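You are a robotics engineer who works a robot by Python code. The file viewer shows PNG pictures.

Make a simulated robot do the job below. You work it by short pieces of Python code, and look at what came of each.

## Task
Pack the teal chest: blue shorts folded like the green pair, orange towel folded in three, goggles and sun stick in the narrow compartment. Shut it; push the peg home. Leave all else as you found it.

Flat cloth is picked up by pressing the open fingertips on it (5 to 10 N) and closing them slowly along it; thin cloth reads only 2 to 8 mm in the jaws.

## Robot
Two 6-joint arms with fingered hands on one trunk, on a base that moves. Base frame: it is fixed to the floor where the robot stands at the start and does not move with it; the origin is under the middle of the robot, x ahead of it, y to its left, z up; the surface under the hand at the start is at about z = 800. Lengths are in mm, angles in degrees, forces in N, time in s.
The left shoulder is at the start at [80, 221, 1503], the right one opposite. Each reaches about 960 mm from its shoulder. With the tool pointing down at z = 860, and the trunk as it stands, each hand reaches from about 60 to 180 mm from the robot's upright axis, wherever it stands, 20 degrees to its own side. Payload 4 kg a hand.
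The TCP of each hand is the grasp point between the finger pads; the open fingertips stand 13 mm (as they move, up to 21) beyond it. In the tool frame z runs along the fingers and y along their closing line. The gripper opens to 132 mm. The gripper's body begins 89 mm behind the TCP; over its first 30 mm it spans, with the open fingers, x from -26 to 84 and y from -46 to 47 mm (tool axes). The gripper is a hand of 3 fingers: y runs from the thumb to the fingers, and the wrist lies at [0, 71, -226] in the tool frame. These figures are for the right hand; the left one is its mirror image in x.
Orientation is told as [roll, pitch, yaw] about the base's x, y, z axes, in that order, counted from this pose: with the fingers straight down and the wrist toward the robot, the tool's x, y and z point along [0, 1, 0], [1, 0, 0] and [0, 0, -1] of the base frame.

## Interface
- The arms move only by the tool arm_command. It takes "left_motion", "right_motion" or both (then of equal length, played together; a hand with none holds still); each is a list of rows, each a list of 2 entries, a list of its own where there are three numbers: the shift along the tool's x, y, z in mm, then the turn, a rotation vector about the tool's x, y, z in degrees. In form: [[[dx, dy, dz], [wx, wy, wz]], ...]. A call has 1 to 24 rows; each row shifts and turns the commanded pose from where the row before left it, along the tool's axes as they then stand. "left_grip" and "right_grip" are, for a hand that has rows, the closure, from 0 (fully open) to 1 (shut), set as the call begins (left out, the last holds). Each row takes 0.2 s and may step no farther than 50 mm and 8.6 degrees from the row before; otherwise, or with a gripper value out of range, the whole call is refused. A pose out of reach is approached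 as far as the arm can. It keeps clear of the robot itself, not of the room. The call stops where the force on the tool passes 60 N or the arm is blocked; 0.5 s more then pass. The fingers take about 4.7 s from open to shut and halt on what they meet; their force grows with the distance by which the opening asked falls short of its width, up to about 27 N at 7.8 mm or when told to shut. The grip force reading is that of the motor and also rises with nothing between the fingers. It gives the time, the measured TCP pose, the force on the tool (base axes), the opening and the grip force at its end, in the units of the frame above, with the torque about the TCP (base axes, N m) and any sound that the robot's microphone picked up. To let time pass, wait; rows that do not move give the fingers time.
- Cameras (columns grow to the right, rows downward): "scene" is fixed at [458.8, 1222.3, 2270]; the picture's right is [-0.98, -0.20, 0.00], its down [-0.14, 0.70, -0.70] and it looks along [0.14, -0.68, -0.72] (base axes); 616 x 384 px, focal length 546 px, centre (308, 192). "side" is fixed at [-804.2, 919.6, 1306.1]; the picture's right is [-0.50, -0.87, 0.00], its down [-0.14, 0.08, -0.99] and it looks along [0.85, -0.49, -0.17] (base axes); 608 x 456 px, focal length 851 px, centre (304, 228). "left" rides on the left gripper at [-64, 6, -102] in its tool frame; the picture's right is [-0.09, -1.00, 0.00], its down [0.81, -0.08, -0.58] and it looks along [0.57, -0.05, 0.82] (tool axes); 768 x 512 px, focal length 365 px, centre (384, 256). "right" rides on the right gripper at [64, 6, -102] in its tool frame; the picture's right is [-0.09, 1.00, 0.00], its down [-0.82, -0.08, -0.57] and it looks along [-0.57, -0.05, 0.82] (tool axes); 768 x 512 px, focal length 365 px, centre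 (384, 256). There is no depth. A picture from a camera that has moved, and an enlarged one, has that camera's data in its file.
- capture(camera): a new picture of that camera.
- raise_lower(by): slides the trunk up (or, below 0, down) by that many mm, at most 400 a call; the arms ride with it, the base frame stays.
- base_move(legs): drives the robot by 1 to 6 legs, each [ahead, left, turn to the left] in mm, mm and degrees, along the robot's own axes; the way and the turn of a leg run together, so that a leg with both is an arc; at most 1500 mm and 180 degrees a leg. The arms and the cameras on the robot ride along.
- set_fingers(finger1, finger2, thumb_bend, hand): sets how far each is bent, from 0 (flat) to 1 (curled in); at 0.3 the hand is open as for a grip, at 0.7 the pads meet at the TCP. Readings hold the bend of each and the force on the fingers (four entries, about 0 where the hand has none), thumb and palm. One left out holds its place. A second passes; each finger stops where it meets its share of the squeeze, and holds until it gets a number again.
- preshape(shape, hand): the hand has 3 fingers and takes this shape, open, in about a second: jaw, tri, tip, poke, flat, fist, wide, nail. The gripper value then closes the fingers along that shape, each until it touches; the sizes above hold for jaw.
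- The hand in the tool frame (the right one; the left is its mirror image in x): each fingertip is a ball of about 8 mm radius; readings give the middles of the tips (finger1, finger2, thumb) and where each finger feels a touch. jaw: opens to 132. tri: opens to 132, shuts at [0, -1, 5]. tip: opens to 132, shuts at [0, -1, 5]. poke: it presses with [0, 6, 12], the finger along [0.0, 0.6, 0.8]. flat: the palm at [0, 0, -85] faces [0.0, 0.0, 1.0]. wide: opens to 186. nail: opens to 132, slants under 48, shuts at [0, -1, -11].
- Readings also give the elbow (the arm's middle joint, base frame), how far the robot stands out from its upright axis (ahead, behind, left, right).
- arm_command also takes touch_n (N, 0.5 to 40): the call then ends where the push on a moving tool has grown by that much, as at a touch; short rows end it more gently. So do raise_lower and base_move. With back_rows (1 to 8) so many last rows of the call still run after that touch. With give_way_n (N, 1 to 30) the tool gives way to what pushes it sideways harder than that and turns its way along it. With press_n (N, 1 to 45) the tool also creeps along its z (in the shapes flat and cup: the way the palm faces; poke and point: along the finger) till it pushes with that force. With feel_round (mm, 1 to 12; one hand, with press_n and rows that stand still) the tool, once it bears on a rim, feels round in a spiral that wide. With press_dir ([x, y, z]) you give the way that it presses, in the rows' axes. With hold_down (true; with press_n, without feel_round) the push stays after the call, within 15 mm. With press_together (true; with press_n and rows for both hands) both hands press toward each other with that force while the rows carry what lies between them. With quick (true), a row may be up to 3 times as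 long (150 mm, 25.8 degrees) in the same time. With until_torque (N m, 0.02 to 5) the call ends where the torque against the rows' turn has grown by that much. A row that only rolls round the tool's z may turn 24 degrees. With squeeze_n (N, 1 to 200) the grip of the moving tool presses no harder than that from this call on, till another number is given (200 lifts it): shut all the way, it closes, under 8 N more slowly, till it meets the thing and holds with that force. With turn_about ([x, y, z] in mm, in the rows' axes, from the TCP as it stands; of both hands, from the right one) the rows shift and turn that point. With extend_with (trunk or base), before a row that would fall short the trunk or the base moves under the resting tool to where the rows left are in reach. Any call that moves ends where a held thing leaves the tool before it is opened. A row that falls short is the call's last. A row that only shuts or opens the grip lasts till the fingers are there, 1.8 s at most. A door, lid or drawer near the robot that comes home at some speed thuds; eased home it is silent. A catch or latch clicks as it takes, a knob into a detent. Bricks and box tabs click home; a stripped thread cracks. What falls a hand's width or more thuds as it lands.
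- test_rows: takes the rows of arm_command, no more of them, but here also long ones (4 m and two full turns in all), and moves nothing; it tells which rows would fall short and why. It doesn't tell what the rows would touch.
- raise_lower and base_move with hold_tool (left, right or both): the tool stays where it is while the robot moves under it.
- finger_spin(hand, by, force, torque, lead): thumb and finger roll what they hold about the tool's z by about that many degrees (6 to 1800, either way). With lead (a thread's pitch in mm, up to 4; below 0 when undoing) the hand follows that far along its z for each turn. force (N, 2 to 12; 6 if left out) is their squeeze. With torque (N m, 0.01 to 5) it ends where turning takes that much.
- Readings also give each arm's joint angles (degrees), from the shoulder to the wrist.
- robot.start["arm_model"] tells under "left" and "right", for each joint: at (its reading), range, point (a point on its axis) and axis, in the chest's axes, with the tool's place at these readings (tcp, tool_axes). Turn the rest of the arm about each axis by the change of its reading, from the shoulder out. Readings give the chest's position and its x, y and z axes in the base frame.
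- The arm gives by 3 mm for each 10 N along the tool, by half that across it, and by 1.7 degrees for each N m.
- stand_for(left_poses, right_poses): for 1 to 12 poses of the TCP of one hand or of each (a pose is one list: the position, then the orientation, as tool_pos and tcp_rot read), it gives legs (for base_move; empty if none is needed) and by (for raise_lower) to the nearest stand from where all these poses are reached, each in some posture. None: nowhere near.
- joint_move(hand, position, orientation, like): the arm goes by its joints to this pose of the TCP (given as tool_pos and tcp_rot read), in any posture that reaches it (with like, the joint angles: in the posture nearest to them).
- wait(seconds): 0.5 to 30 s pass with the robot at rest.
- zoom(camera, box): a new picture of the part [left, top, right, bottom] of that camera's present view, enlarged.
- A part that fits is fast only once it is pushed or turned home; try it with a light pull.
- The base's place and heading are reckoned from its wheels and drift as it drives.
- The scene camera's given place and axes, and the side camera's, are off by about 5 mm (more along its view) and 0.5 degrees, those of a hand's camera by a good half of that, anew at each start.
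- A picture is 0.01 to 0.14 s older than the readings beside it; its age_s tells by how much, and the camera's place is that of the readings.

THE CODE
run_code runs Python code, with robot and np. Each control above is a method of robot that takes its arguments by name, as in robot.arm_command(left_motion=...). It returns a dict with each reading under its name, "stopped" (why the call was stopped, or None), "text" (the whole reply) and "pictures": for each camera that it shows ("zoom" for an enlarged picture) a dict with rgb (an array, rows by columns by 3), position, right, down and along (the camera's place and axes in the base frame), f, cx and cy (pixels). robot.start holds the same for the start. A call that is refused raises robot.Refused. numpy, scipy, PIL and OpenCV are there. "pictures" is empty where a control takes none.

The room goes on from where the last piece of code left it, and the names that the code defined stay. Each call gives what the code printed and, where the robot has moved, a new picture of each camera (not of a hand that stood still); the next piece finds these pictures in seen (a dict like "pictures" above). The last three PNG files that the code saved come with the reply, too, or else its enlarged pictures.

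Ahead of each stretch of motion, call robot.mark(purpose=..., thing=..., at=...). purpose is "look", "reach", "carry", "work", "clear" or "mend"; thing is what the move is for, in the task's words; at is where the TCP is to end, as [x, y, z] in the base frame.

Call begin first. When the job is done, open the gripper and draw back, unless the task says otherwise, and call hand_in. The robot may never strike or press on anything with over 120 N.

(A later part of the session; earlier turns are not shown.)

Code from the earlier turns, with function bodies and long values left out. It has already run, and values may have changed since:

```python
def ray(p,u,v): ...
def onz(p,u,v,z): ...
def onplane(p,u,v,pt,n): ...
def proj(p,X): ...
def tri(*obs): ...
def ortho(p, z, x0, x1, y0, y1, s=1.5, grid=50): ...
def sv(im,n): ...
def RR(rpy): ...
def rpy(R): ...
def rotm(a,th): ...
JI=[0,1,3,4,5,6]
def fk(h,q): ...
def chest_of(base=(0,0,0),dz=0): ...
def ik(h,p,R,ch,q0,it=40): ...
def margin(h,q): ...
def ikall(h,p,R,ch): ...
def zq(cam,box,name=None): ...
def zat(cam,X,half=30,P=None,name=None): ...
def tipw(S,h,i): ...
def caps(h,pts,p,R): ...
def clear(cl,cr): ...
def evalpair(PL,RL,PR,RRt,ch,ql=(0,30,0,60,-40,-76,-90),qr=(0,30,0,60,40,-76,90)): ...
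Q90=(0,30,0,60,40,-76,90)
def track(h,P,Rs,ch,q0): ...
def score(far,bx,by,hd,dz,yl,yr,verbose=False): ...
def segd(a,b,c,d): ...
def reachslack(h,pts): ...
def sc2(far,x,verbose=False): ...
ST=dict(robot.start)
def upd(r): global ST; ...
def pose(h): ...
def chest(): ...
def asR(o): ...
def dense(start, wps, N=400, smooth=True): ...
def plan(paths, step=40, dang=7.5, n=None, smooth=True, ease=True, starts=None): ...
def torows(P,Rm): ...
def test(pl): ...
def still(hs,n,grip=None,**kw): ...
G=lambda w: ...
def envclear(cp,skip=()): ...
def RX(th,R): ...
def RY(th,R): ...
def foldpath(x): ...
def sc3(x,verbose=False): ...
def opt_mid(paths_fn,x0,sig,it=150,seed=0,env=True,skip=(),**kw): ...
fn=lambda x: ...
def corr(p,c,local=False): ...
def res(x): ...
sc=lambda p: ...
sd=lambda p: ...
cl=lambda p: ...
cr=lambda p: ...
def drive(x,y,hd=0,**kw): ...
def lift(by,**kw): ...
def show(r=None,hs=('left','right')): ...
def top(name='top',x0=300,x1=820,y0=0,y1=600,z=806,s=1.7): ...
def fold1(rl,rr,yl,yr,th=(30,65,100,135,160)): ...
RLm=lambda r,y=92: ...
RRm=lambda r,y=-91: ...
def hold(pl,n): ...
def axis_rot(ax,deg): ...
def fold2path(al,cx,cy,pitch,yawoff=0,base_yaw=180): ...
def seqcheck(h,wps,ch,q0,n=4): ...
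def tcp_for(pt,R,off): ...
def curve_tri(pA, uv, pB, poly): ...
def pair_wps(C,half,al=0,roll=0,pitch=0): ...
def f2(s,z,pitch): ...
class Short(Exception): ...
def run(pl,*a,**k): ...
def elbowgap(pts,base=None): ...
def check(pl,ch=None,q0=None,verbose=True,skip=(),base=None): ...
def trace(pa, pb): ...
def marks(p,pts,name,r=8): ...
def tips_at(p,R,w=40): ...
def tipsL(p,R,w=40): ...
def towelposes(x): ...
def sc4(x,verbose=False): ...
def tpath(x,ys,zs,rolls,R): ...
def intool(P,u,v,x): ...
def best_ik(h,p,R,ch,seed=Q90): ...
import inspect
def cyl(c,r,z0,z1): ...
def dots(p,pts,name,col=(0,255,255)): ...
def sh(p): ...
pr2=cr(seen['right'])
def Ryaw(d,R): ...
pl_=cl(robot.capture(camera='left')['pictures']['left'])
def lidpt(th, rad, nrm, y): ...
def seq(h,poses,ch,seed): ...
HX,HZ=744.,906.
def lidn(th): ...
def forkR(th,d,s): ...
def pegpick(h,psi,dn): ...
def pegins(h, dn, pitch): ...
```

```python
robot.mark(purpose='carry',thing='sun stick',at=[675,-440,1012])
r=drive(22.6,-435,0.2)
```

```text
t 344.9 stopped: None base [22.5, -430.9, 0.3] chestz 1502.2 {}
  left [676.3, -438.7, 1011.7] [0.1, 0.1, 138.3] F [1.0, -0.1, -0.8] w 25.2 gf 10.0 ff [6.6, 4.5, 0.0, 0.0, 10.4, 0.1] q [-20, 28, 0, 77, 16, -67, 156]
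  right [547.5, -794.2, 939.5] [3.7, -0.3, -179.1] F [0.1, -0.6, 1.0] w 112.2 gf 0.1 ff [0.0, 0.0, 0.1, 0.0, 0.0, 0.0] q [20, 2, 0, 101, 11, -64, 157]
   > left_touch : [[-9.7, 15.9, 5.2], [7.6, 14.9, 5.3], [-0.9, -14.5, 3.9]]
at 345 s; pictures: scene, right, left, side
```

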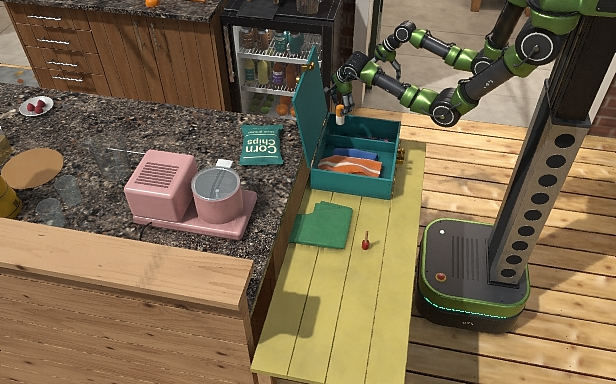

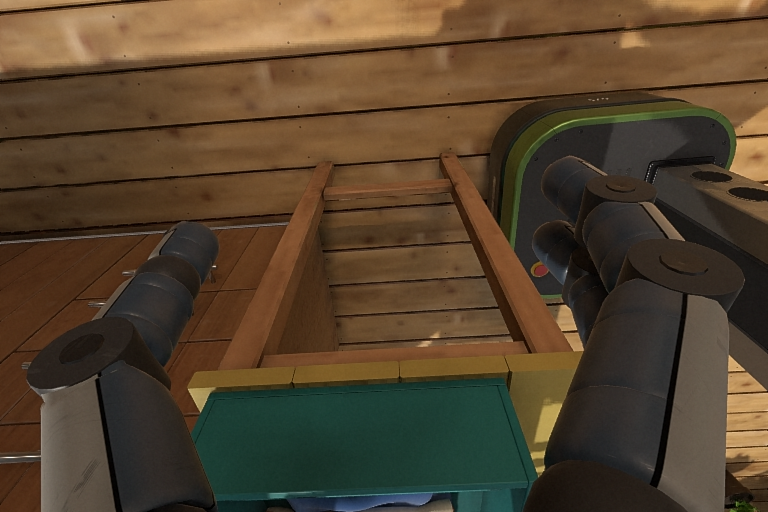

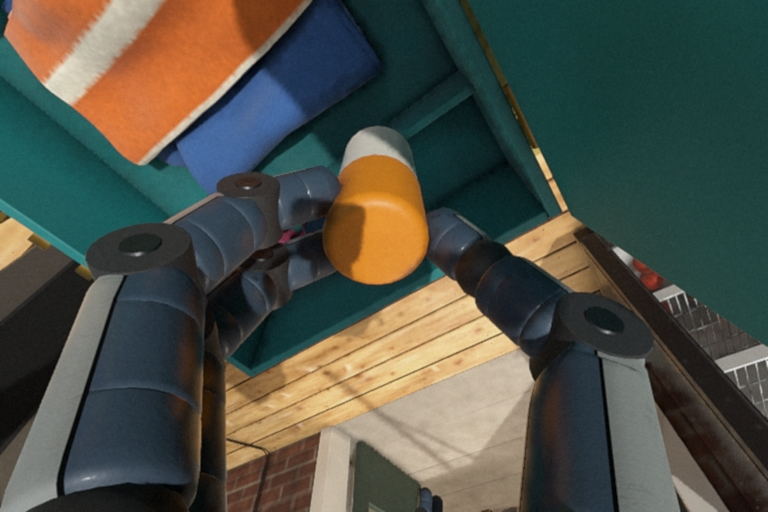

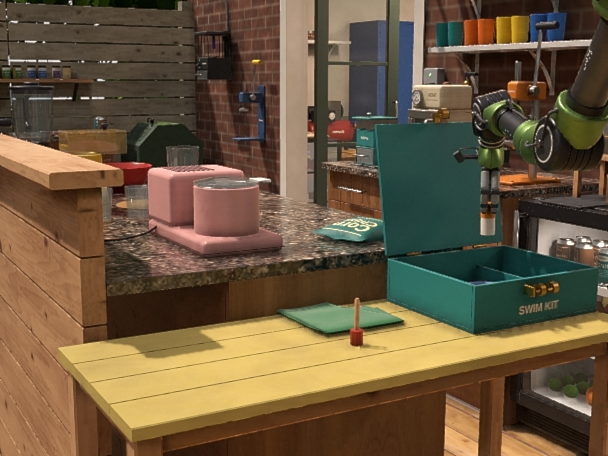

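```python
pL=cl(seen['left']);pR=cr(seen['right'])
print('divider far end',onz(pL,459,71,859.5),onz(pL,472,92,859.5))
print('back right inner rim',onz(pL,548,214,899.5),'outer',onz(pL,563,212,899.5),'front right outer',onz(pL,250,377,899.5))
print('right cam corners',tri((pL,250,377),(pR,536,482)),onz(pR,536,482,899.5),onz(pR,210,392,800.5),onz(pR,503,379,800.5))
print('shorts corner',onz(pL,382,68,830),'(was 689,-411)')
zc=sc(zq('scene',[305,108,415,198],'z3'))
zs=sd(zq('side',[372,100,512,205],'z5'))
zk=sc(zq('scene',[285,40,345,100],'z1'))
```

```text
divider far end [ 730.7 -446.9  859.5] [ 731.41 -462.75  859.5 ]
back right inner rim [ 733.42 -548.91  899.5 ] outer [ 742.1  -553.43  899.5 ] front right outer [ 438.4  -549.49  899.5 ]
right cam corners (array([ 445.2, -546.8,  901.7]), [2.5, 2.5]) [ 446.59 -546.5   899.5 ] [ 745.02 -551.55  800.5 ] [ 444.4  -545.67  800.5 ]
shorts corner [ 689.97 -420.17  830.  ] (was 689,-411)
at 345 s; pictures: z3.png, z5.png, z1.png
```

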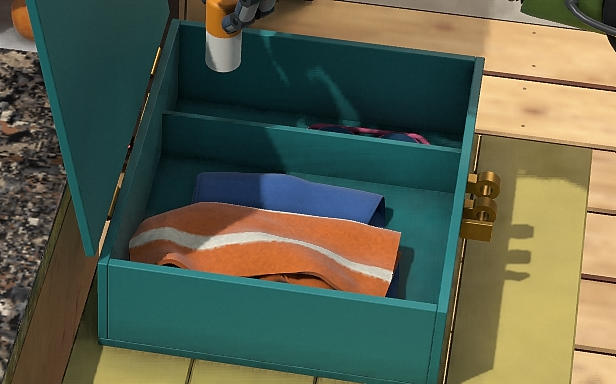

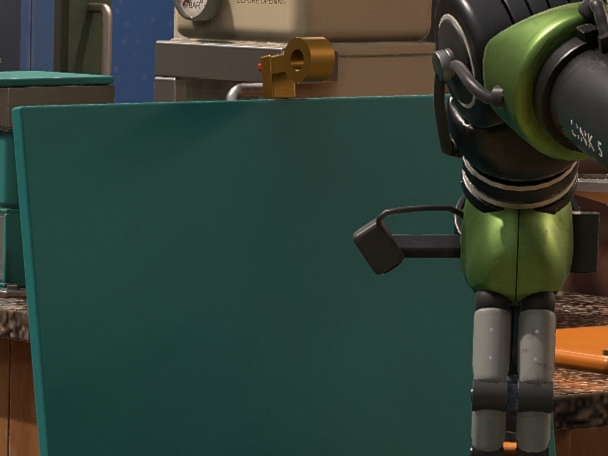

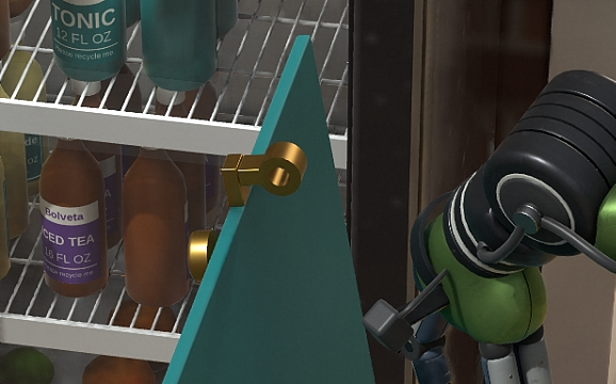

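```python
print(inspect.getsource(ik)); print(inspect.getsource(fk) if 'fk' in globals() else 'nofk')
ch=chest()
TH0=100.7
def dpath(th):
    u=(TH0-th)/(TH0-8);return np.array([0.60,0.80,-0.05])*(1-u)+np.array([0.50,0.82,-0.28])*u
P=[(lidpt(th,262,0,-531),forkR(th,dpath(th),1)) for th in (TH0,90,80,70,60,40,20,8)]
o=seq('right',P,ch,[10,52,0,23,85,-109,-7])
for a in o: print(a)
```

```text
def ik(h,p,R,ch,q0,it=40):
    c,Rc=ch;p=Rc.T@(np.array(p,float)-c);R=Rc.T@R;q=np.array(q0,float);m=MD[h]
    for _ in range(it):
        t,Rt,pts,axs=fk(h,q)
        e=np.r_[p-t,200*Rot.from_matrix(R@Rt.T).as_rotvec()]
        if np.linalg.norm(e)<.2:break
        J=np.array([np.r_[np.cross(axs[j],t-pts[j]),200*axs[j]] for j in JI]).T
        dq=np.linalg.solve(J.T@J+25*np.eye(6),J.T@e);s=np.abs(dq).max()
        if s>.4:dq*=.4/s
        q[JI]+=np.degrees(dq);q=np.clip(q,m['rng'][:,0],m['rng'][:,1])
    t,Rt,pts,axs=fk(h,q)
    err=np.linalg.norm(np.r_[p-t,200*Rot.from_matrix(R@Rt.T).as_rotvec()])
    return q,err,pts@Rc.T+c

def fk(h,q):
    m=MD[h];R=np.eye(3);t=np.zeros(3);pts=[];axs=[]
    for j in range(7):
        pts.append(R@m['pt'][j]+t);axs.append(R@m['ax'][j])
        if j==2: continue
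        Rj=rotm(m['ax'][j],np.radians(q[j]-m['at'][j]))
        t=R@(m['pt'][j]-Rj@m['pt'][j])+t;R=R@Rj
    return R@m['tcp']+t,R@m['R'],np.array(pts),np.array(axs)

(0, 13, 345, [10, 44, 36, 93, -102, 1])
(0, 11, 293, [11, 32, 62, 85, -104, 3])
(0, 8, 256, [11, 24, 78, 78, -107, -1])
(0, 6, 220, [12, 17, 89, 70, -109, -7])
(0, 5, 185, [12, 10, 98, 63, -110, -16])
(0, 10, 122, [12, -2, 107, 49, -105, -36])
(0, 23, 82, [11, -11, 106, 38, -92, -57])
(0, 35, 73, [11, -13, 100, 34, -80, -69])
at 345 s; pictures: none, as the robot has not moved
```

```python
def dpath(th):
    T=[8,60,TH0];D=np.array([[0.55,0.79,-0.28],[0.69,0.71,-0.15],[0.60,0.80,-0.05]]);d=np.array([np.interp(th,T,D[:,i]) for i in range(3)]);return d/np.linalg.norm(d)
def fkw(h,q,ch=None):
    c,Rc=ch or chest();t,Rt,_,_=fk(h,q);return Rc@t+c,Rc@Rt
Rk=forkR(TH0,dpath(TH0),1);pk=lidpt(TH0,262,-2.5,-531);ppre=pk-55*dpath(TH0)
qa=np.array(ST['right_joint angles']);qb,e,_=ik('right',ppre,Rk,ch,np.array([10,44,0,36,93,-102,1.]),it=150);print(pk,ppre,qb.round(),e)
W=[fkw('right',qa+(qb-qa)*u) for u in (.25,.5,.75)]+[(ppre,Rk)]
for p,R in W: print(p.round(),R[:,2].round(2))
Rs=RR([0,0,138])
WL=[([675,-465,1005],Rs),([673,-490,975],Rs),([672,-498,930],Rs),([672,-498,884],Rs)]
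pl=plan({'left':WL,'right':W},step=35,dang=8)
o,q=check(pl,skip=('chest','sun'))
print(o[:,6].round())
```

```text
[ 790.19 -531.   1163.91] [ 757.23 -574.95 1166.66] [  15.   36.    0.   50.   94. -107.    8.] 0.005257496592035027
[ 592. -758.  928.] [ 0.03 -0.05 -1.  ]
[ 661. -697.  950.] [ 0.27  0.14 -0.95]
[ 726. -621. 1028.] [ 0.53  0.52 -0.67]
[ 757. -575. 1167.] [ 0.6   0.8  -0.05]
rows 23 L err 0 marg 13 dq 2 | R err 0 marg 8 dq 8 | clear 47 at 17 env (-14, 'lid', 4, 'right', 23) elbow 152 qend {'left': [-25, 35, 0, 44, 17, -41, 154], 'right': [15, 36, 0, 50, 94, -107, 8]}
[280. 273. 265. 254. 242. 228. 213. 199. 182. 164. 147. 133. 120. 103.  87.  68.  54.  47.  47.  54.  63.  70.  81.  94.]
at 345 s; pictures: none, as the robot has not moved
```

```python
robot.mark(purpose='carry',thing='sun stick (left hand); right hand toward the lid',at=[672,-498,874])
r=run(pl,grip={'right':G(52)})
sv(robot.capture(camera='left')['pictures']['left']['rgb'],'z1')
pl=plan({'left':[([672,-498,868],Rs)]},n=5,ease=False)
try: r=run(pl,touch_n=3)
except Short as e: print('stop',e)
```

```text
t 350.9 stopped: None base [22.6, -430.9, 0.3] chestz 1502.2 {}
  left [672.4, -495.9, 884.7] [0.1, 0.1, 137.8] F [0.5, -0.8, -0.1] w 25.2 gf 9.6 ff [6.5, 4.5, 0.0, 0.1, 10.3, 0.0] q [-25, 33, 0, 47, 17, -42, 154]
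  right [757.1, -573.4, 1167.9] [87.1, 10.9, -37.5] F [0.0, -0.1, -1.3] w 52.0 gf 0.1 ff [0.0, 0.0, 0.0, 0.1, 0.0, 0.1] q [15, 35, 0, 53, 94, -107, 10]
   > left_touch : [[-8.5, 16.4, 5.0], [6.8, 15.0, 5.1], [-0.8, -14.9, 4.2]]
t 352.6 stopped: stopped in row 5 (left hand): the force on the tool changed by as much as was asked; the commanded pose now lies on the row's line, as far along as the tool got base [22.6, -430.9, 0.3] chestz 1502.2 {}
  left [672.3, -498.0, 874.1] [0.2, 0.0, 138.0] F [0.3, -0.7, 1.4] w 25.2 gf 11.8 ff [6.7, 5.7, 0.0, 0.1, 11.4, 0.0] q [-26, 34, 0, 43, 17, -40, 154]
   > left_touch : [[-8.6, 16.2, 4.6], [8.5, 15.0, 4.6], [-0.6, -15.3, 3.8]]
   > stopped in row 5 (left hand) : the force on the tool changed by as much as was asked; the commanded pose now lies on the row's line, as far along as the tool got
stop stopped in row 5 (left hand): the force on the tool changed by as much as was asked; the commanded pose now lies on the row's line, as far along as the tool got
at 353 s; pictures: scene, right, left, side, z1.png
```

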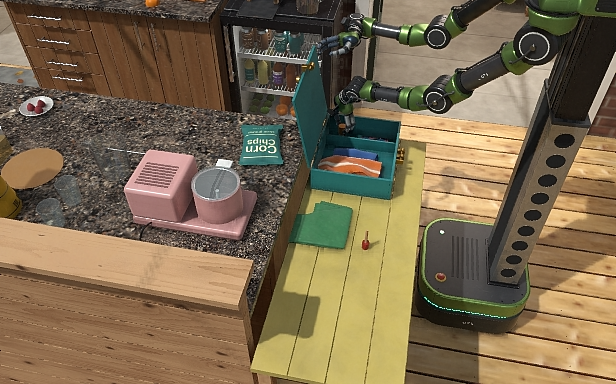

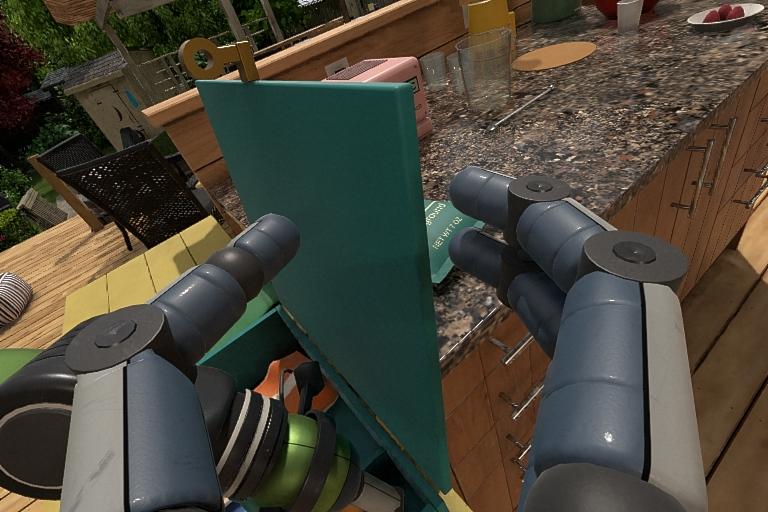

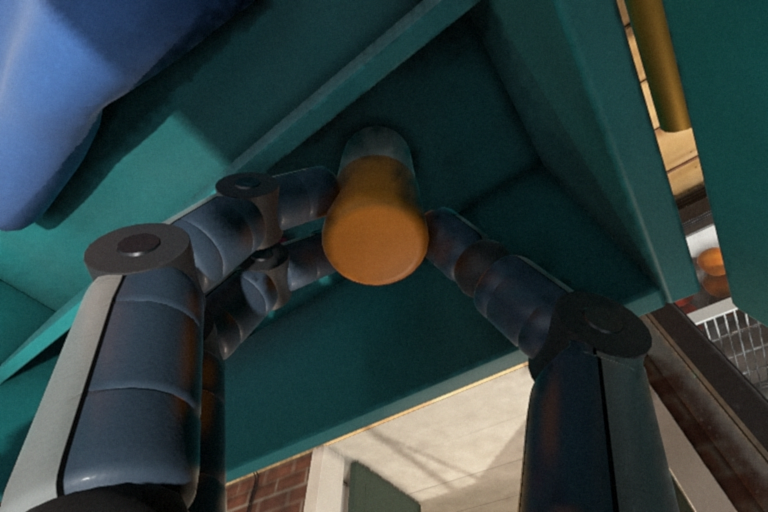

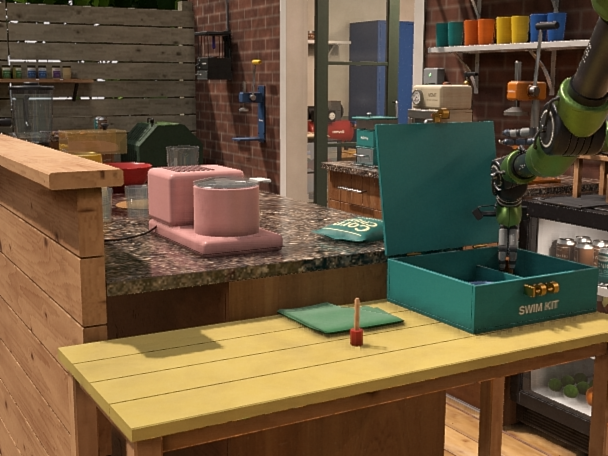

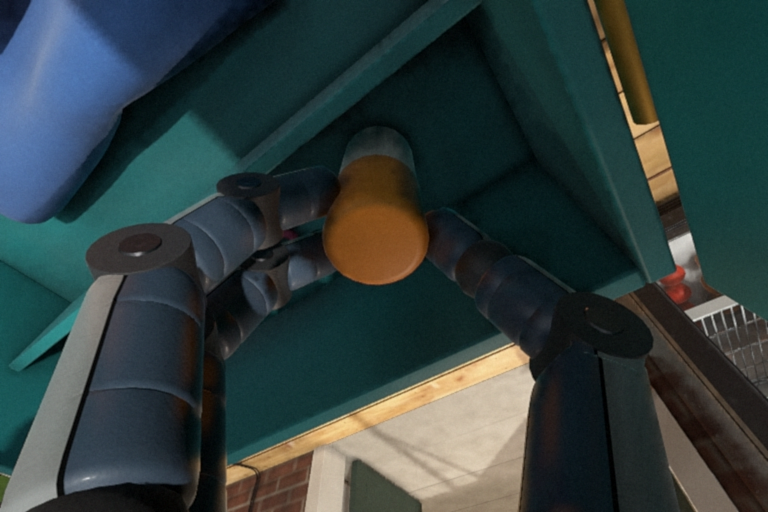

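```python
pR=cr(seen['right'])
zr=cr(zq('right',[340,50,490,150],'z2'))
robot.mark(purpose='clear',thing='sun stick',at=[385,-350,1060])
r=still(['left'],2,grip={'left':G(46)})
pl=plan({'left':[([672,-498,945],Rs)]},step=22)
r=run(pl)
sv(robot.capture(camera='left')['pictures']['left']['rgb'],'z1')
Rw=RY(-28,RR([0,0,92]))
pl=plan({'left':[([600,-455,1010],RY(-8,RR([0,0,125]))),([385,-350,1060],Rw)]},step=38,dang=7)
o,q=check(pl,skip=('sun',))
r=run(pl,grip={'left':G(56)})
```

```text
t 353.9 stopped: None base [22.6, -430.8, 0.3] chestz 1502.2 {}
  left [671.7, -497.7, 873.4] [0.2, 0.0, 138.0] F [0.6, -0.5, -0.5] w 45.8 gf 0.1 ff [0.0, 0.0, 0.1, 0.0, 0.0, 0.1] q [-26, 34, 0, 43, 17, -40, 153]
   > left_mean force : [0.6, -0.67, 0.05]
   > right_mean force : [-0.2, -0.36, -1.5]
t 355.3 stopped: None base [22.6, -430.9, 0.3] chestz 1502.2 {}
  left [671.2, -497.5, 945.7] [-0.1, -0.2, 138.0] F [0.7, -0.3, -0.7] w 45.8 gf 0.0 ff [0.1, 0.0, 0.1, 0.0, 0.0, 0.1] q [-26, 31, 0, 61, 13, -54, 159]
rows 10 L err 0 marg 5 dq 11 | R err 0 marg 8 dq 0 | clear 63 at 0 env (25, 'lid', 5, 'left', 1) elbow 100 qend {'left': [-22, -27, 0, 142, 29, -75, 105], 'right': [14, 36, 0, 51, 94, -107, 9]}
t 358.6 stopped: None base [22.6, -430.9, 0.3] chestz 1502.3 {}
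  left [384.2, -351.2, 1057.9] [-28.0, 0.9, 92.1] F [1.3, -0.5, -0.7] w 55.2 gf 0.0 ff [0.1, 0.1, 0.0, 0.0, 0.1, 0.0] q [-23, -28, 0, 142, 27, -74, 107]
at 359 s; pictures: scene, left, side, z2.png, z1.png
```

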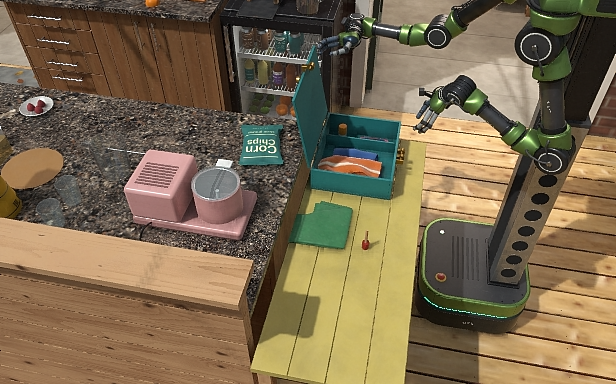

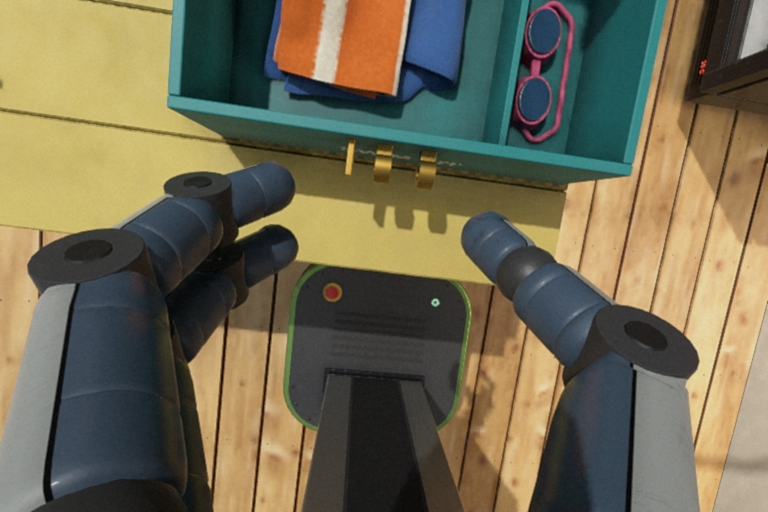

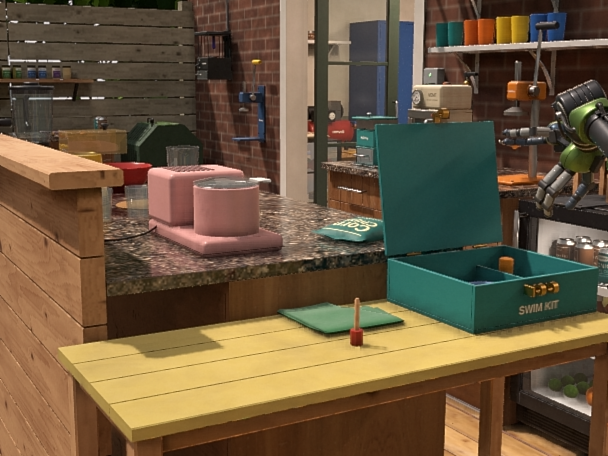

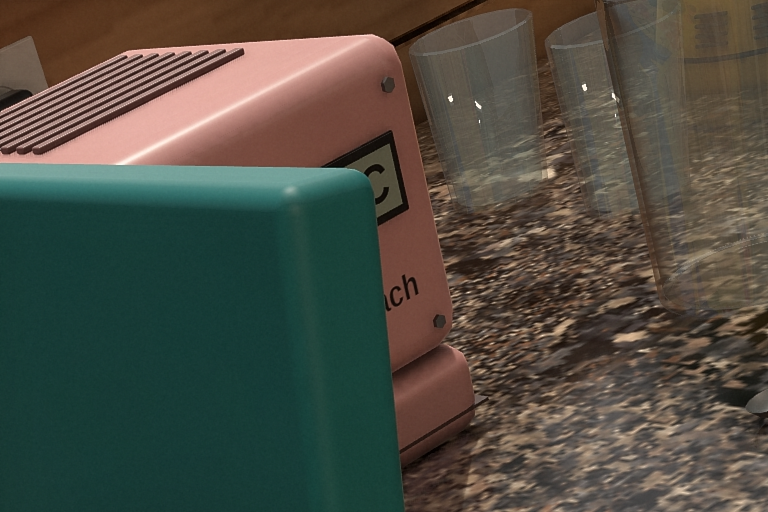

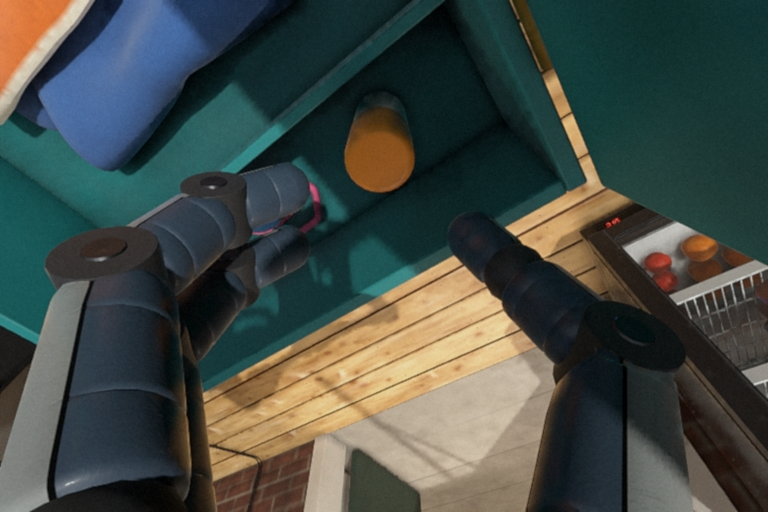

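```python
pL2=cl(seen['left'])
zH=cl(zq('left',[330,120,459,206],'z1'))
zS=sd(zq('side',[510,270,570,315],'z2'))
zC=sc(zq('scene',[388,140,424,170],'z3'))
print('lid corner inner on y=-553',onplane(zr,290,190,[0,-553,0],[0,1,0]),'outer',onplane(zr,368,175,[0,-553,0],[0,1,0]))
print('with scene',tri((zr,290,190),(zk,309,39)))
print('bottom',onplane(pR,440,490,[0,-553,0],[0,1,0]),onplane(pR,451,492,[0,-553,0],[0,1,0]))
print('rim corners',onz(pL2,168,107,899.5),onz(pL2,632,175,899.5))
```

```text
lid corner inner on y=-553 [ 796.08 -553.   1200.73] outer [ 803.05 -553.   1199.04]
with scene (array([ 793. , -556.2, 1201.2]), [0.9, 0.9])
bottom [ 740.98 -553.    920.04] [ 748.17 -553.    900.18]
rim corners [ 445.63 -198.94  899.5 ] [ 442.16 -550.16  899.5 ]
at 359 s; pictures: z1.png, z2.png, z3.png
```

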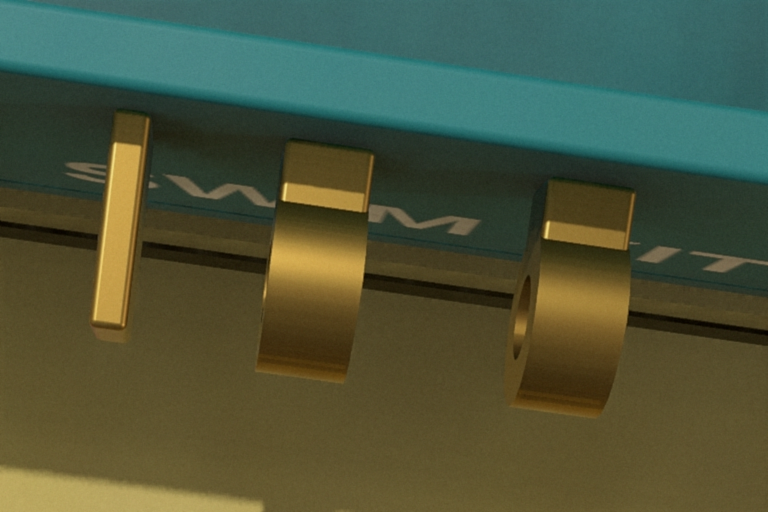

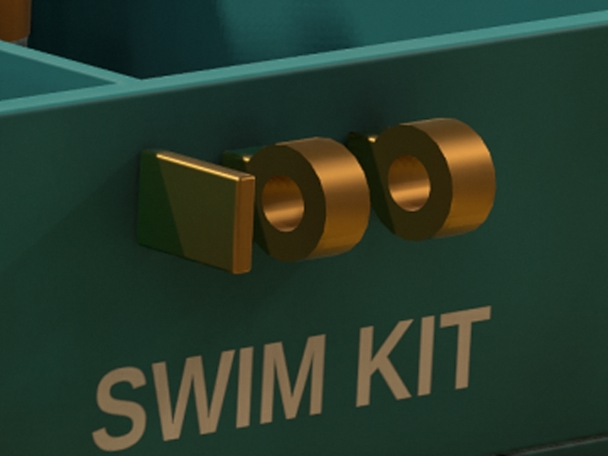

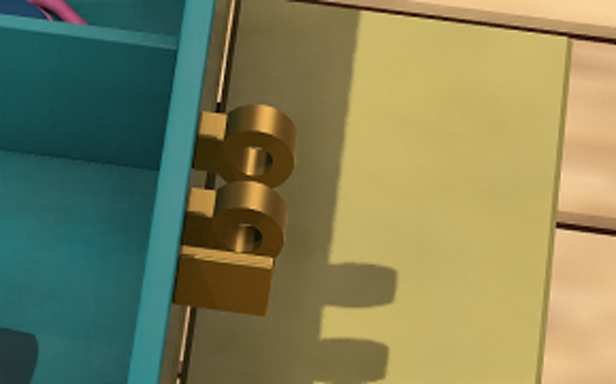

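```python
TH0=100.5
def fork(th,nrm=-2,rad=262):
    d=dpath(th);return (lidpt(th,rad,nrm,-531)-5*d,forkR(th,d,1))
robot.mark(purpose='reach',thing='lid of the teal chest',at=fork(TH0)[0].round().tolist())
pl=plan({'right':[fork(TH0)]},step=14)
r=run(pl,grip={'right':G(44)})
r=still(['right'],3,grip={'right':G(16)},squeeze_n=8)
sv(robot.capture(camera='right')['pictures']['right']['rgb'],'z1')
pl=plan({'right':[fork(t) for t in (95,88,80)]},step=14)
o,q=check(pl,skip=('lid','chest','sun'))
robot.mark(purpose='work',thing='lid of the teal chest',at=fork(9)[0].round().tolist())
try: r=run(pl,touch_n=15)
except Short as e: print('stop',e)
```

```text
t 359.9 stopped: None base [22.6, -430.9, 0.3] chestz 1502.3 {}
  right [786.1, -534.9, 1164.5] [87.1, 10.9, -37.5] F [-0.1, -0.5, -1.0] w 44.0 gf 0.0 ff [0.1, 0.1, 0.0, 0.0, 0.0, 0.1] q [11, 41, 0, 42, 93, -103, 4]
t 361.9 stopped: None base [22.6, -430.9, 0.3] chestz 1502.3 {}
  right [786.4, -534.9, 1164.4] [87.1, 11.0, -37.5] F [0.0, -1.9, -1.2] w 14.6 gf 1.9 ff [0.9, 1.1, 0.0, 0.0, 1.6, 0.0] q [10, 41, 0, 42, 93, -103, 4]
   > left_mean force : [1.14, -0.44, -0.68]
   > right_mean force : [0.02, -0.98, -1.26]
   > right_touch : [[11.5, 9.4, 1.1], [-12.3, 9.7, 1.4], [-0.4, -7.1, 7.0]]
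rows 7 L err 0 marg 6 dq 0 | R err 0 marg 12 dq 8 | clear 230 at 7 env (219, 'counter', 4, 'right', 1) elbow 235 qend {'left': [-23, -27, 0, 141, 28, -74, 106], 'right': [11, 20, 0, 84, 77, -103, 1]}
t 363.3 stopped: stopped in row 2 (right hand): the held thing left the tool; the commanded pose is now the measured one base [22.6, -430.8, 0.3] chestz 1502.3 {}
  right [763.9, -535.3, 1167.8] [86.2, 4.2, -38.1] F [0.2, 0.0, -1.4] w 16.6 gf 0.1 ff [0.3, 0.0, 0.0, 0.1, 0.0, 0.0] q [11, 34, 0, 56, 90, -103, 6]
   > stopped in row 2 (right hand) : the held thing left the tool; the commanded pose is now the measured one
stop stopped in row 2 (right hand): the held thing left the tool; the commanded pose is now the measured one
at 363 s; pictures: scene, right, side, z1.png
```

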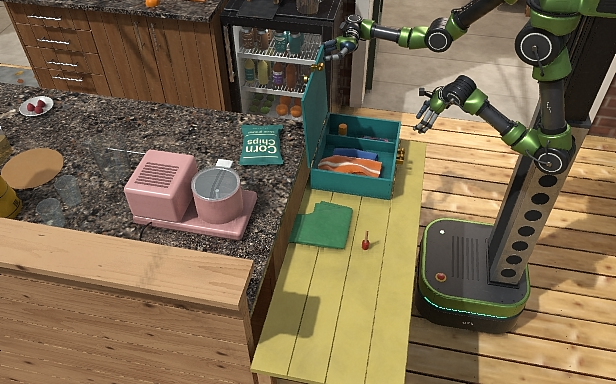

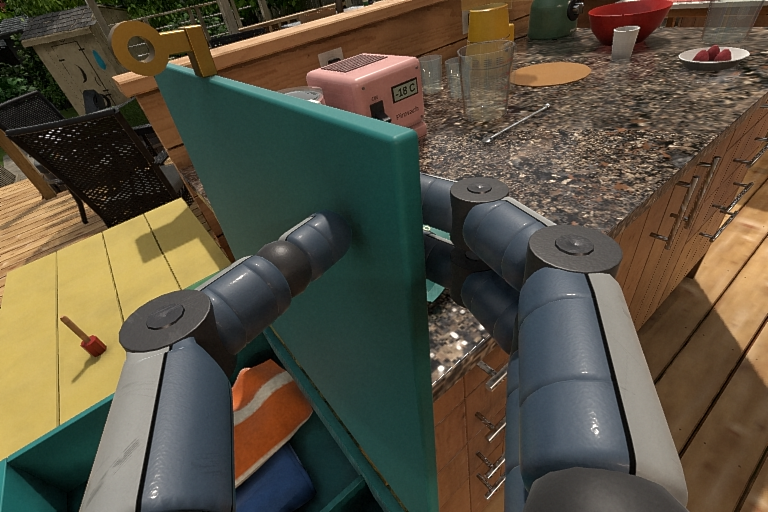

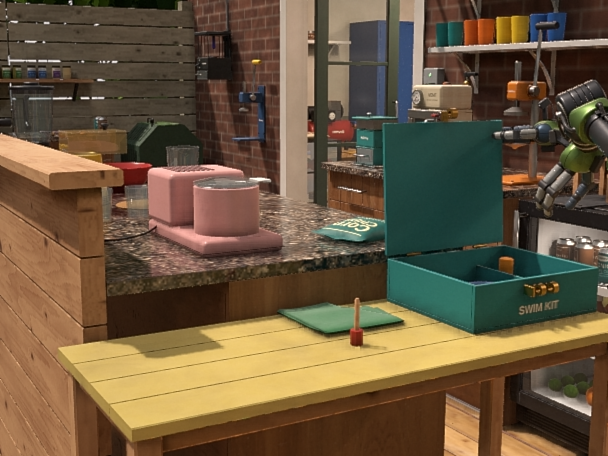

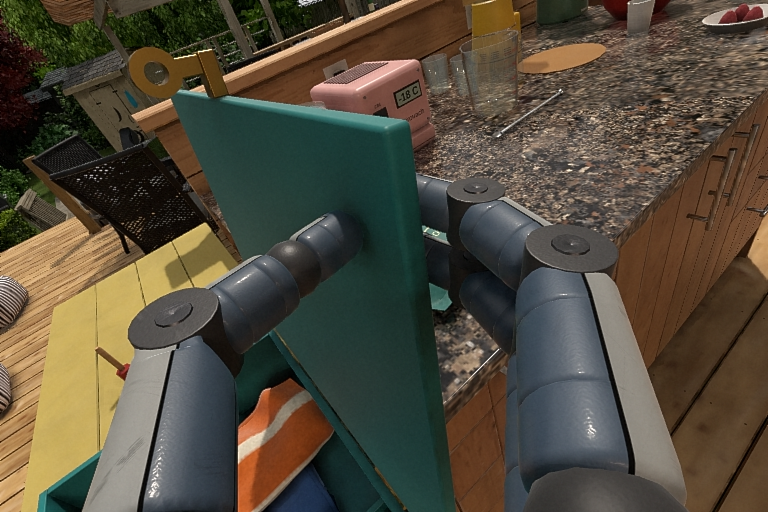

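```python
r=still(['right'],1,grip={'right':1},squeeze_n=5)
pl=plan({'right':[fork(t) for t in (88,80,70,60,50,40)]},step=20)
o,q=check(pl,skip=('lid','chest','sun'))
try: r=run(pl)
except Short as e: print('stop',e)
```

```text
t 364.9 stopped: None base [22.6, -430.8, 0.3] chestz 1502.2 {}
  right [763.9, -535.3, 1167.6] [86.2, 4.1, -37.9] F [0.4, 1.8, -1.4] w 13.2 gf 4.3 ff [1.6, 2.0, 0.0, 0.0, 3.3, 0.1] q [11, 34, 0, 56, 90, -103, 6]
   > left_mean force : [1.18, -0.47, -0.69]
   > right_mean force : [0.09, 0.22, -1.33]
   > right_touch : [[10.4, 8.3, 1.2], [-11.9, 7.2, 0.5], [-0.8, -8.0, 7.6]]
rows 13 L err 0 marg 6 dq 0 | R err 0 marg 12 dq 8 | clear 171 at 13 env (225, 'counter', 4, 'right', 1) elbow 98 qend {'left': [-23, -27, 0, 141, 28, -74, 106], 'right': [12, -7, 0, 112, 46, -99, -34]}
t 368.0 stopped: None base [22.6, -430.9, 0.3] chestz 1502.3 {}
  right [538.7, -534.9, 1074.0] [67.9, -57.8, -21.8] F [-0.9, 0.1, -1.2] w 10.8 gf 5.2 ff [0.7, 0.9, 0.0, 0.0, 3.0, 0.0] q [12, -7, 0, 113, 46, -99, -34]
   > right_touch : [[11.0, 3.3, 2.4], [-12.0, 4.1, 3.0], [-0.2, -5.3, 5.3]]
at 368 s; pictures: scene, right, side
```

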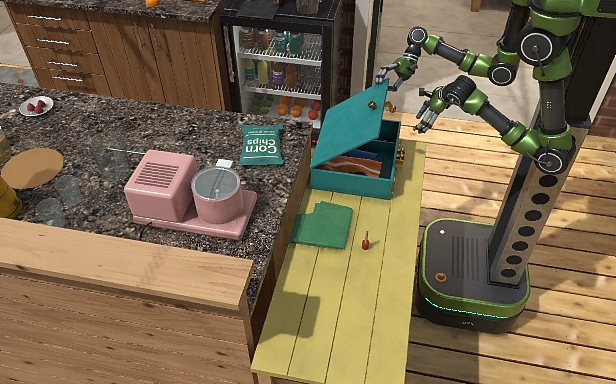

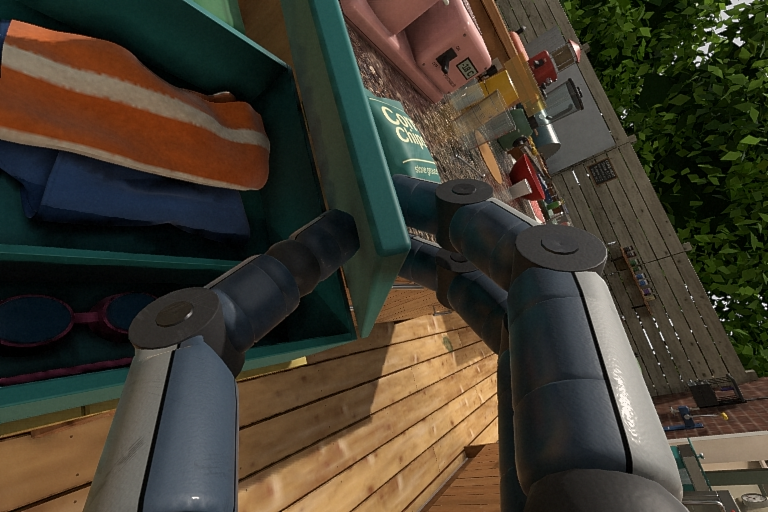

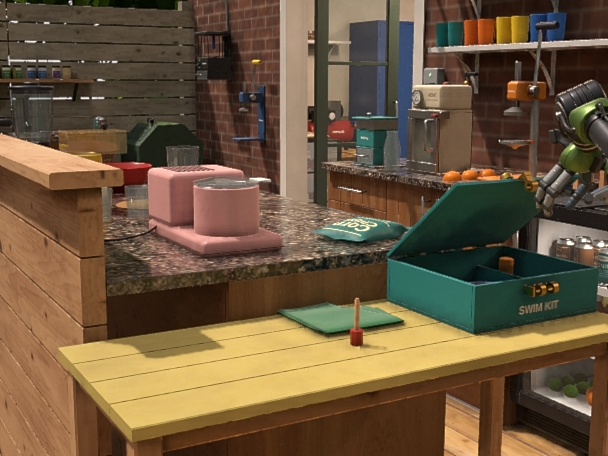

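```python
zC=sc(zq('scene',[355,88,403,118],'z3'))
zS=sd(zq('side',[480,160,552,214],'z2'))
```

```text
at 368 s; pictures: z3.png, z2.png
```

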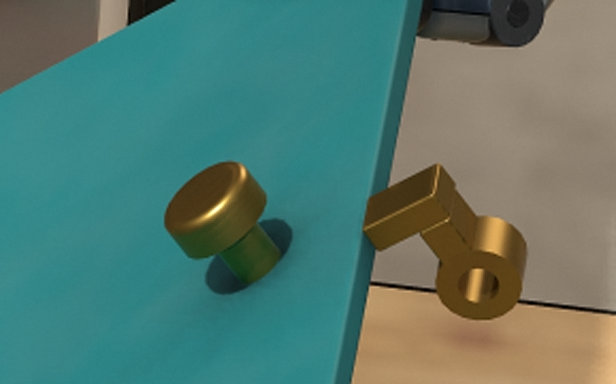

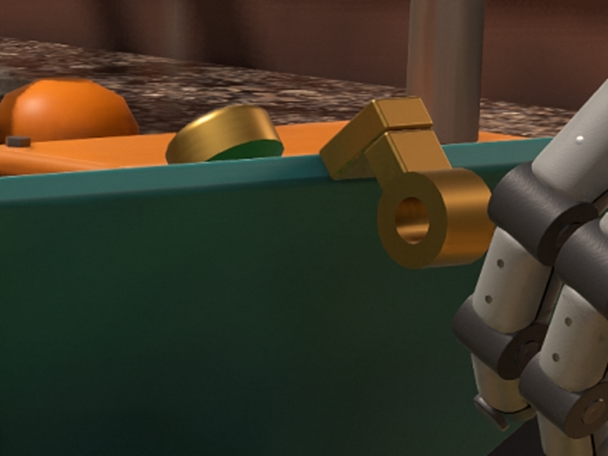

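```python
K,e=tri((zC,214,211),(zS,225,140));Rg_,e2=tri((zC,479,285),(zS,413,221));print(K,e,Rg_,e2)
off=np.array([3.5,3.7,-1.5])
def tolid(P,th):
    t=np.radians(th);d=P-np.array([HX,0,HZ]);return -d[0]*np.cos(t)+d[2]*np.sin(t),d[0]*np.sin(t)+d[2]*np.cos(t),P[1]
print('knob rad,nrm,y',tolid(K+off,39.6),'ring',tolid(Rg_+off,39.6))
print('root',onplane(zC,257,265,[0,K[1],0],[0,1,0]),'top',onplane(zC,203,197,[0,K[1],0],[0,1,0]))
# hasp
for nm,a,b in [('ring1 hole +y face',(zS,0,0),None)]: pass
```

```text
[ 551.8 -378.9 1098.1] [2.1, 2.1] [ 477.  -372.1 1086.7] [0.6, 0.6]
knob rad,nrm,y (np.float64(266.88886135789164), np.float64(26.57791720748756), np.float64(-375.2)) ring (np.float64(317.25661843438564), np.float64(-29.885248193358308), np.float64(-368.40000000000003))
root [ 539.32 -378.9  1079.01] top [ 556.16 -378.9  1100.05]
at 368 s; pictures: none, as the robot has not moved
```

```python
R92=RR([0,0,90])
WR=[fork(t) for t in (30,20,13,9,9)]
WL=[([385,-351,1058],Rw),([392,-355,1062],RY(-25,R92)),([425,-366,1058],RY(-17,R92)),([465,-373,1040],RY(-8,R92)),([480,-375,1015],RY(-2,R92))]
pl=plan({'right':WR,'left':WL},step=20,dang=6)
o,q=check(pl,skip=('lid','chest','sun'))
robot.mark(purpose='work',thing='lid of the teal chest',at=fork(9)[0].round().tolist())
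try: r=run(pl)
except Short as e: print('stop',e)
```

```text
rows 10 L err 0 marg 6 dq 8 | R err 0 marg 18 dq 5 | clear 104 at 10 env (271, 'counter', 4, 'right', 1) elbow 65 qend {'left': [-15, 3, 0, 112, 39, -99, 115], 'right': [11, -15, 0, 102, 34, -79, -65]}
t 371.2 stopped: None base [22.6, -430.8, 0.3] chestz 1502.2 {}
  right [482.5, -535.3, 946.5] [24.2, -72.1, 29.6] F [-0.3, 0.6, -0.6] w 10.6 gf 4.7 ff [0.7, 0.9, 0.0, 0.1, 3.5, 0.0] q [11, -16, 0, 103, 34, -79, -66]
  left [480.9, -374.9, 1015.5] [-2.1, -0.1, 90.0] F [1.5, -0.1, -1.3] w 55.2 gf 0.1 ff [0.0, 0.0, 0.0, 0.0, 0.0, 0.1] q [-15, 3, 0, 113, 38, -99, 116]
   > right_touch : [[11.1, 3.0, 5.3], [-12.4, 4.7, 6.2], [-0.1, -6.2, 2.1]]
at 371 s; pictures: scene, right, left, side
```

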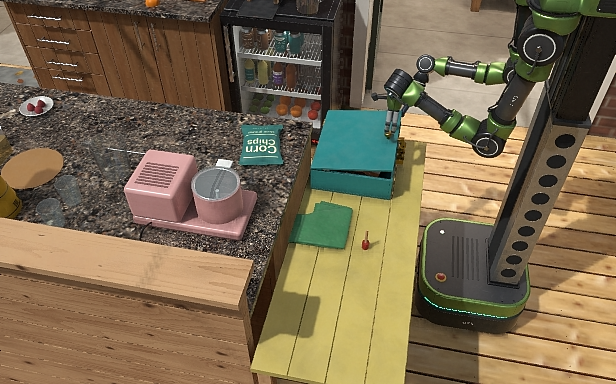

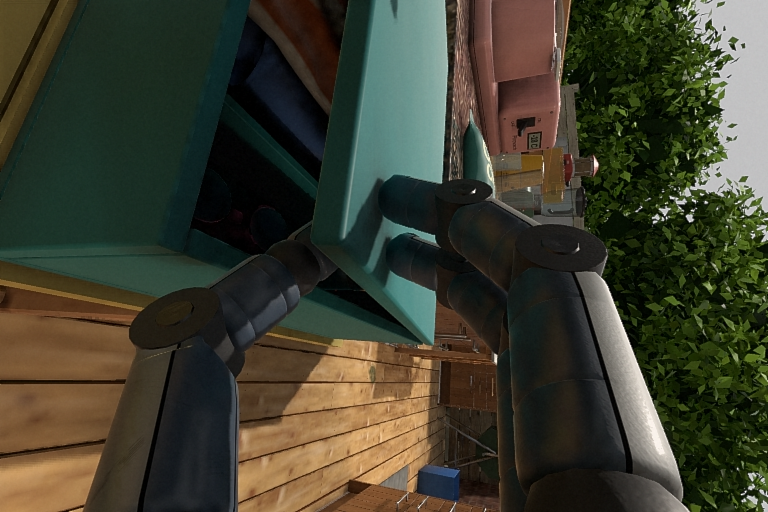

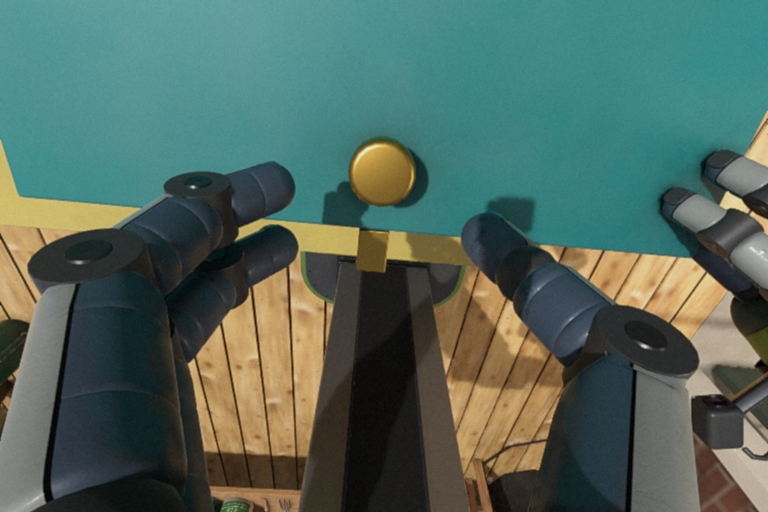

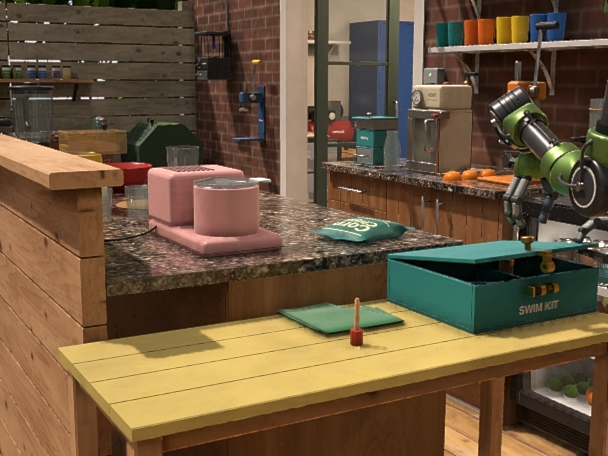

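```python
pL3=cl(seen['left'])
zS=sd(zq('side',[500,210,580,270],'z2'))
for zz in (970,974,978): print(zz,onz(pL3,382,172,zz), np.linalg.norm(onz(pL3,349,172,zz)-onz(pL3,416,172,zz)))
```

```text
970 [ 485.25 -374.2   970.  ] 28.833973977890185
974 [ 486.72 -374.06  974.  ] 28.070351600370348
978 [ 488.2  -373.92  978.  ] 27.306729222850443
at 371 s; pictures: z2.png
```

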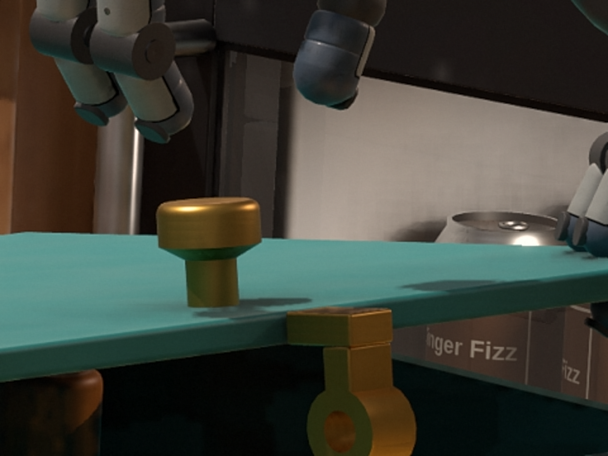

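```python
robot.mark(purpose='reach',thing='knob of the lid',at=[486,-374,975])
Rk0=RY(3,R92)
pl=plan({'left':[([486.3,-374,975],Rk0)]},step=14)
r=run(pl,grip={'left':G(44)})
r=still(['left'],2,grip={'left':1},squeeze_n=14)
print(ST['left_finger forces'],ST['left_gripper_width'])
assert ST['left_finger_force']>6 and ST['left_gripper_width']>12
robot.mark(purpose='clear',thing='lid of the teal chest',at=[440,-600,968])
r=still(['right'],1,grip={'right':G(36)})
p,R=pose('right')
pl=plan({'right':[(p-80*dpath(9),R)]},step=22)
r=run(pl)
```

```text
t 372.2 stopped: None base [22.6, -430.9, 0.3] chestz 1502.2 {}
  left [486.4, -373.4, 974.7] [3.2, -0.1, 90.0] F [1.1, 0.0, -2.1] w 43.2 gf 0.0 ff [0.1, 0.1, 0.0, 0.0, 0.0, 0.1] q [-14, 5, 0, 103, 40, -98, 114]
   > right_touch : [[11.0, 2.5, 4.7], [-12.3, 3.9, 6.0], [0.1, -5.9, 1.2]]
t 374.1 stopped: None base [22.6, -430.9, 0.3] chestz 1502.2 {}
  left [486.1, -373.8, 974.6] [3.2, -0.1, 90.0] F [1.3, 0.3, -1.8] w 21.2 gf 14.2 ff [6.2, 6.4, 0.0, 0.0, 11.9, 0.1] q [-14, 5, 0, 103, 40, -98, 114]
   > left_mean force : [1.35, -0.17, -1.59]
   > left_touch : [[-9.3, 9.0, 5.3], [7.7, 9.5, 6.1], [-0.2, -14.9, 4.6]]
   > right_mean force : [-0.28, 0.65, -0.75]
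   > right_touch : [[10.7, 3.7, 5.3], [-11.4, 3.9, 6.1], [0.2, -6.3, 2.0]]
[6.2, 6.4, 0.0, 0.0, 11.9, 0.1] 21.2
t 375.5 stopped: None base [22.6, -430.9, 0.3] chestz 1502.2 {}
  right [482.6, -535.7, 946.9] [24.2, -72.0, 29.7] F [0.0, -0.6, -0.7] w 36.4 gf 0.0 ff [0.1, 0.0, 0.0, 0.0, 0.1, 0.0] q [11, -16, 0, 103, 34, -79, -66]
   > left_mean force : [1.14, 0.52, -1.66]
   > left_touch : [[-9.3, 9.7, 5.2], [7.9, 9.7, 6.2], [0.4, -14.6, 4.3]]
   > right_mean force : [0.02, -0.22, -1.04]
t 376.9 stopped: None base [22.6, -430.9, 0.3] chestz 1502.3 {}
  right [437.9, -598.2, 968.3] [24.2, -72.0, 29.6] F [0.1, -0.5, -1.3] w 37.2 gf 0.0 ff [0.0, 0.0, 0.1, 0.0, 0.0, 0.0] q [27, -19, 0, 110, 34, -90, -77]
   > left_touch : [[-8.9, 10.2, 4.4], [8.7, 10.2, 7.1], [-0.7, -15.0, 4.2]]
at 377 s; pictures: scene, right, left, side
```

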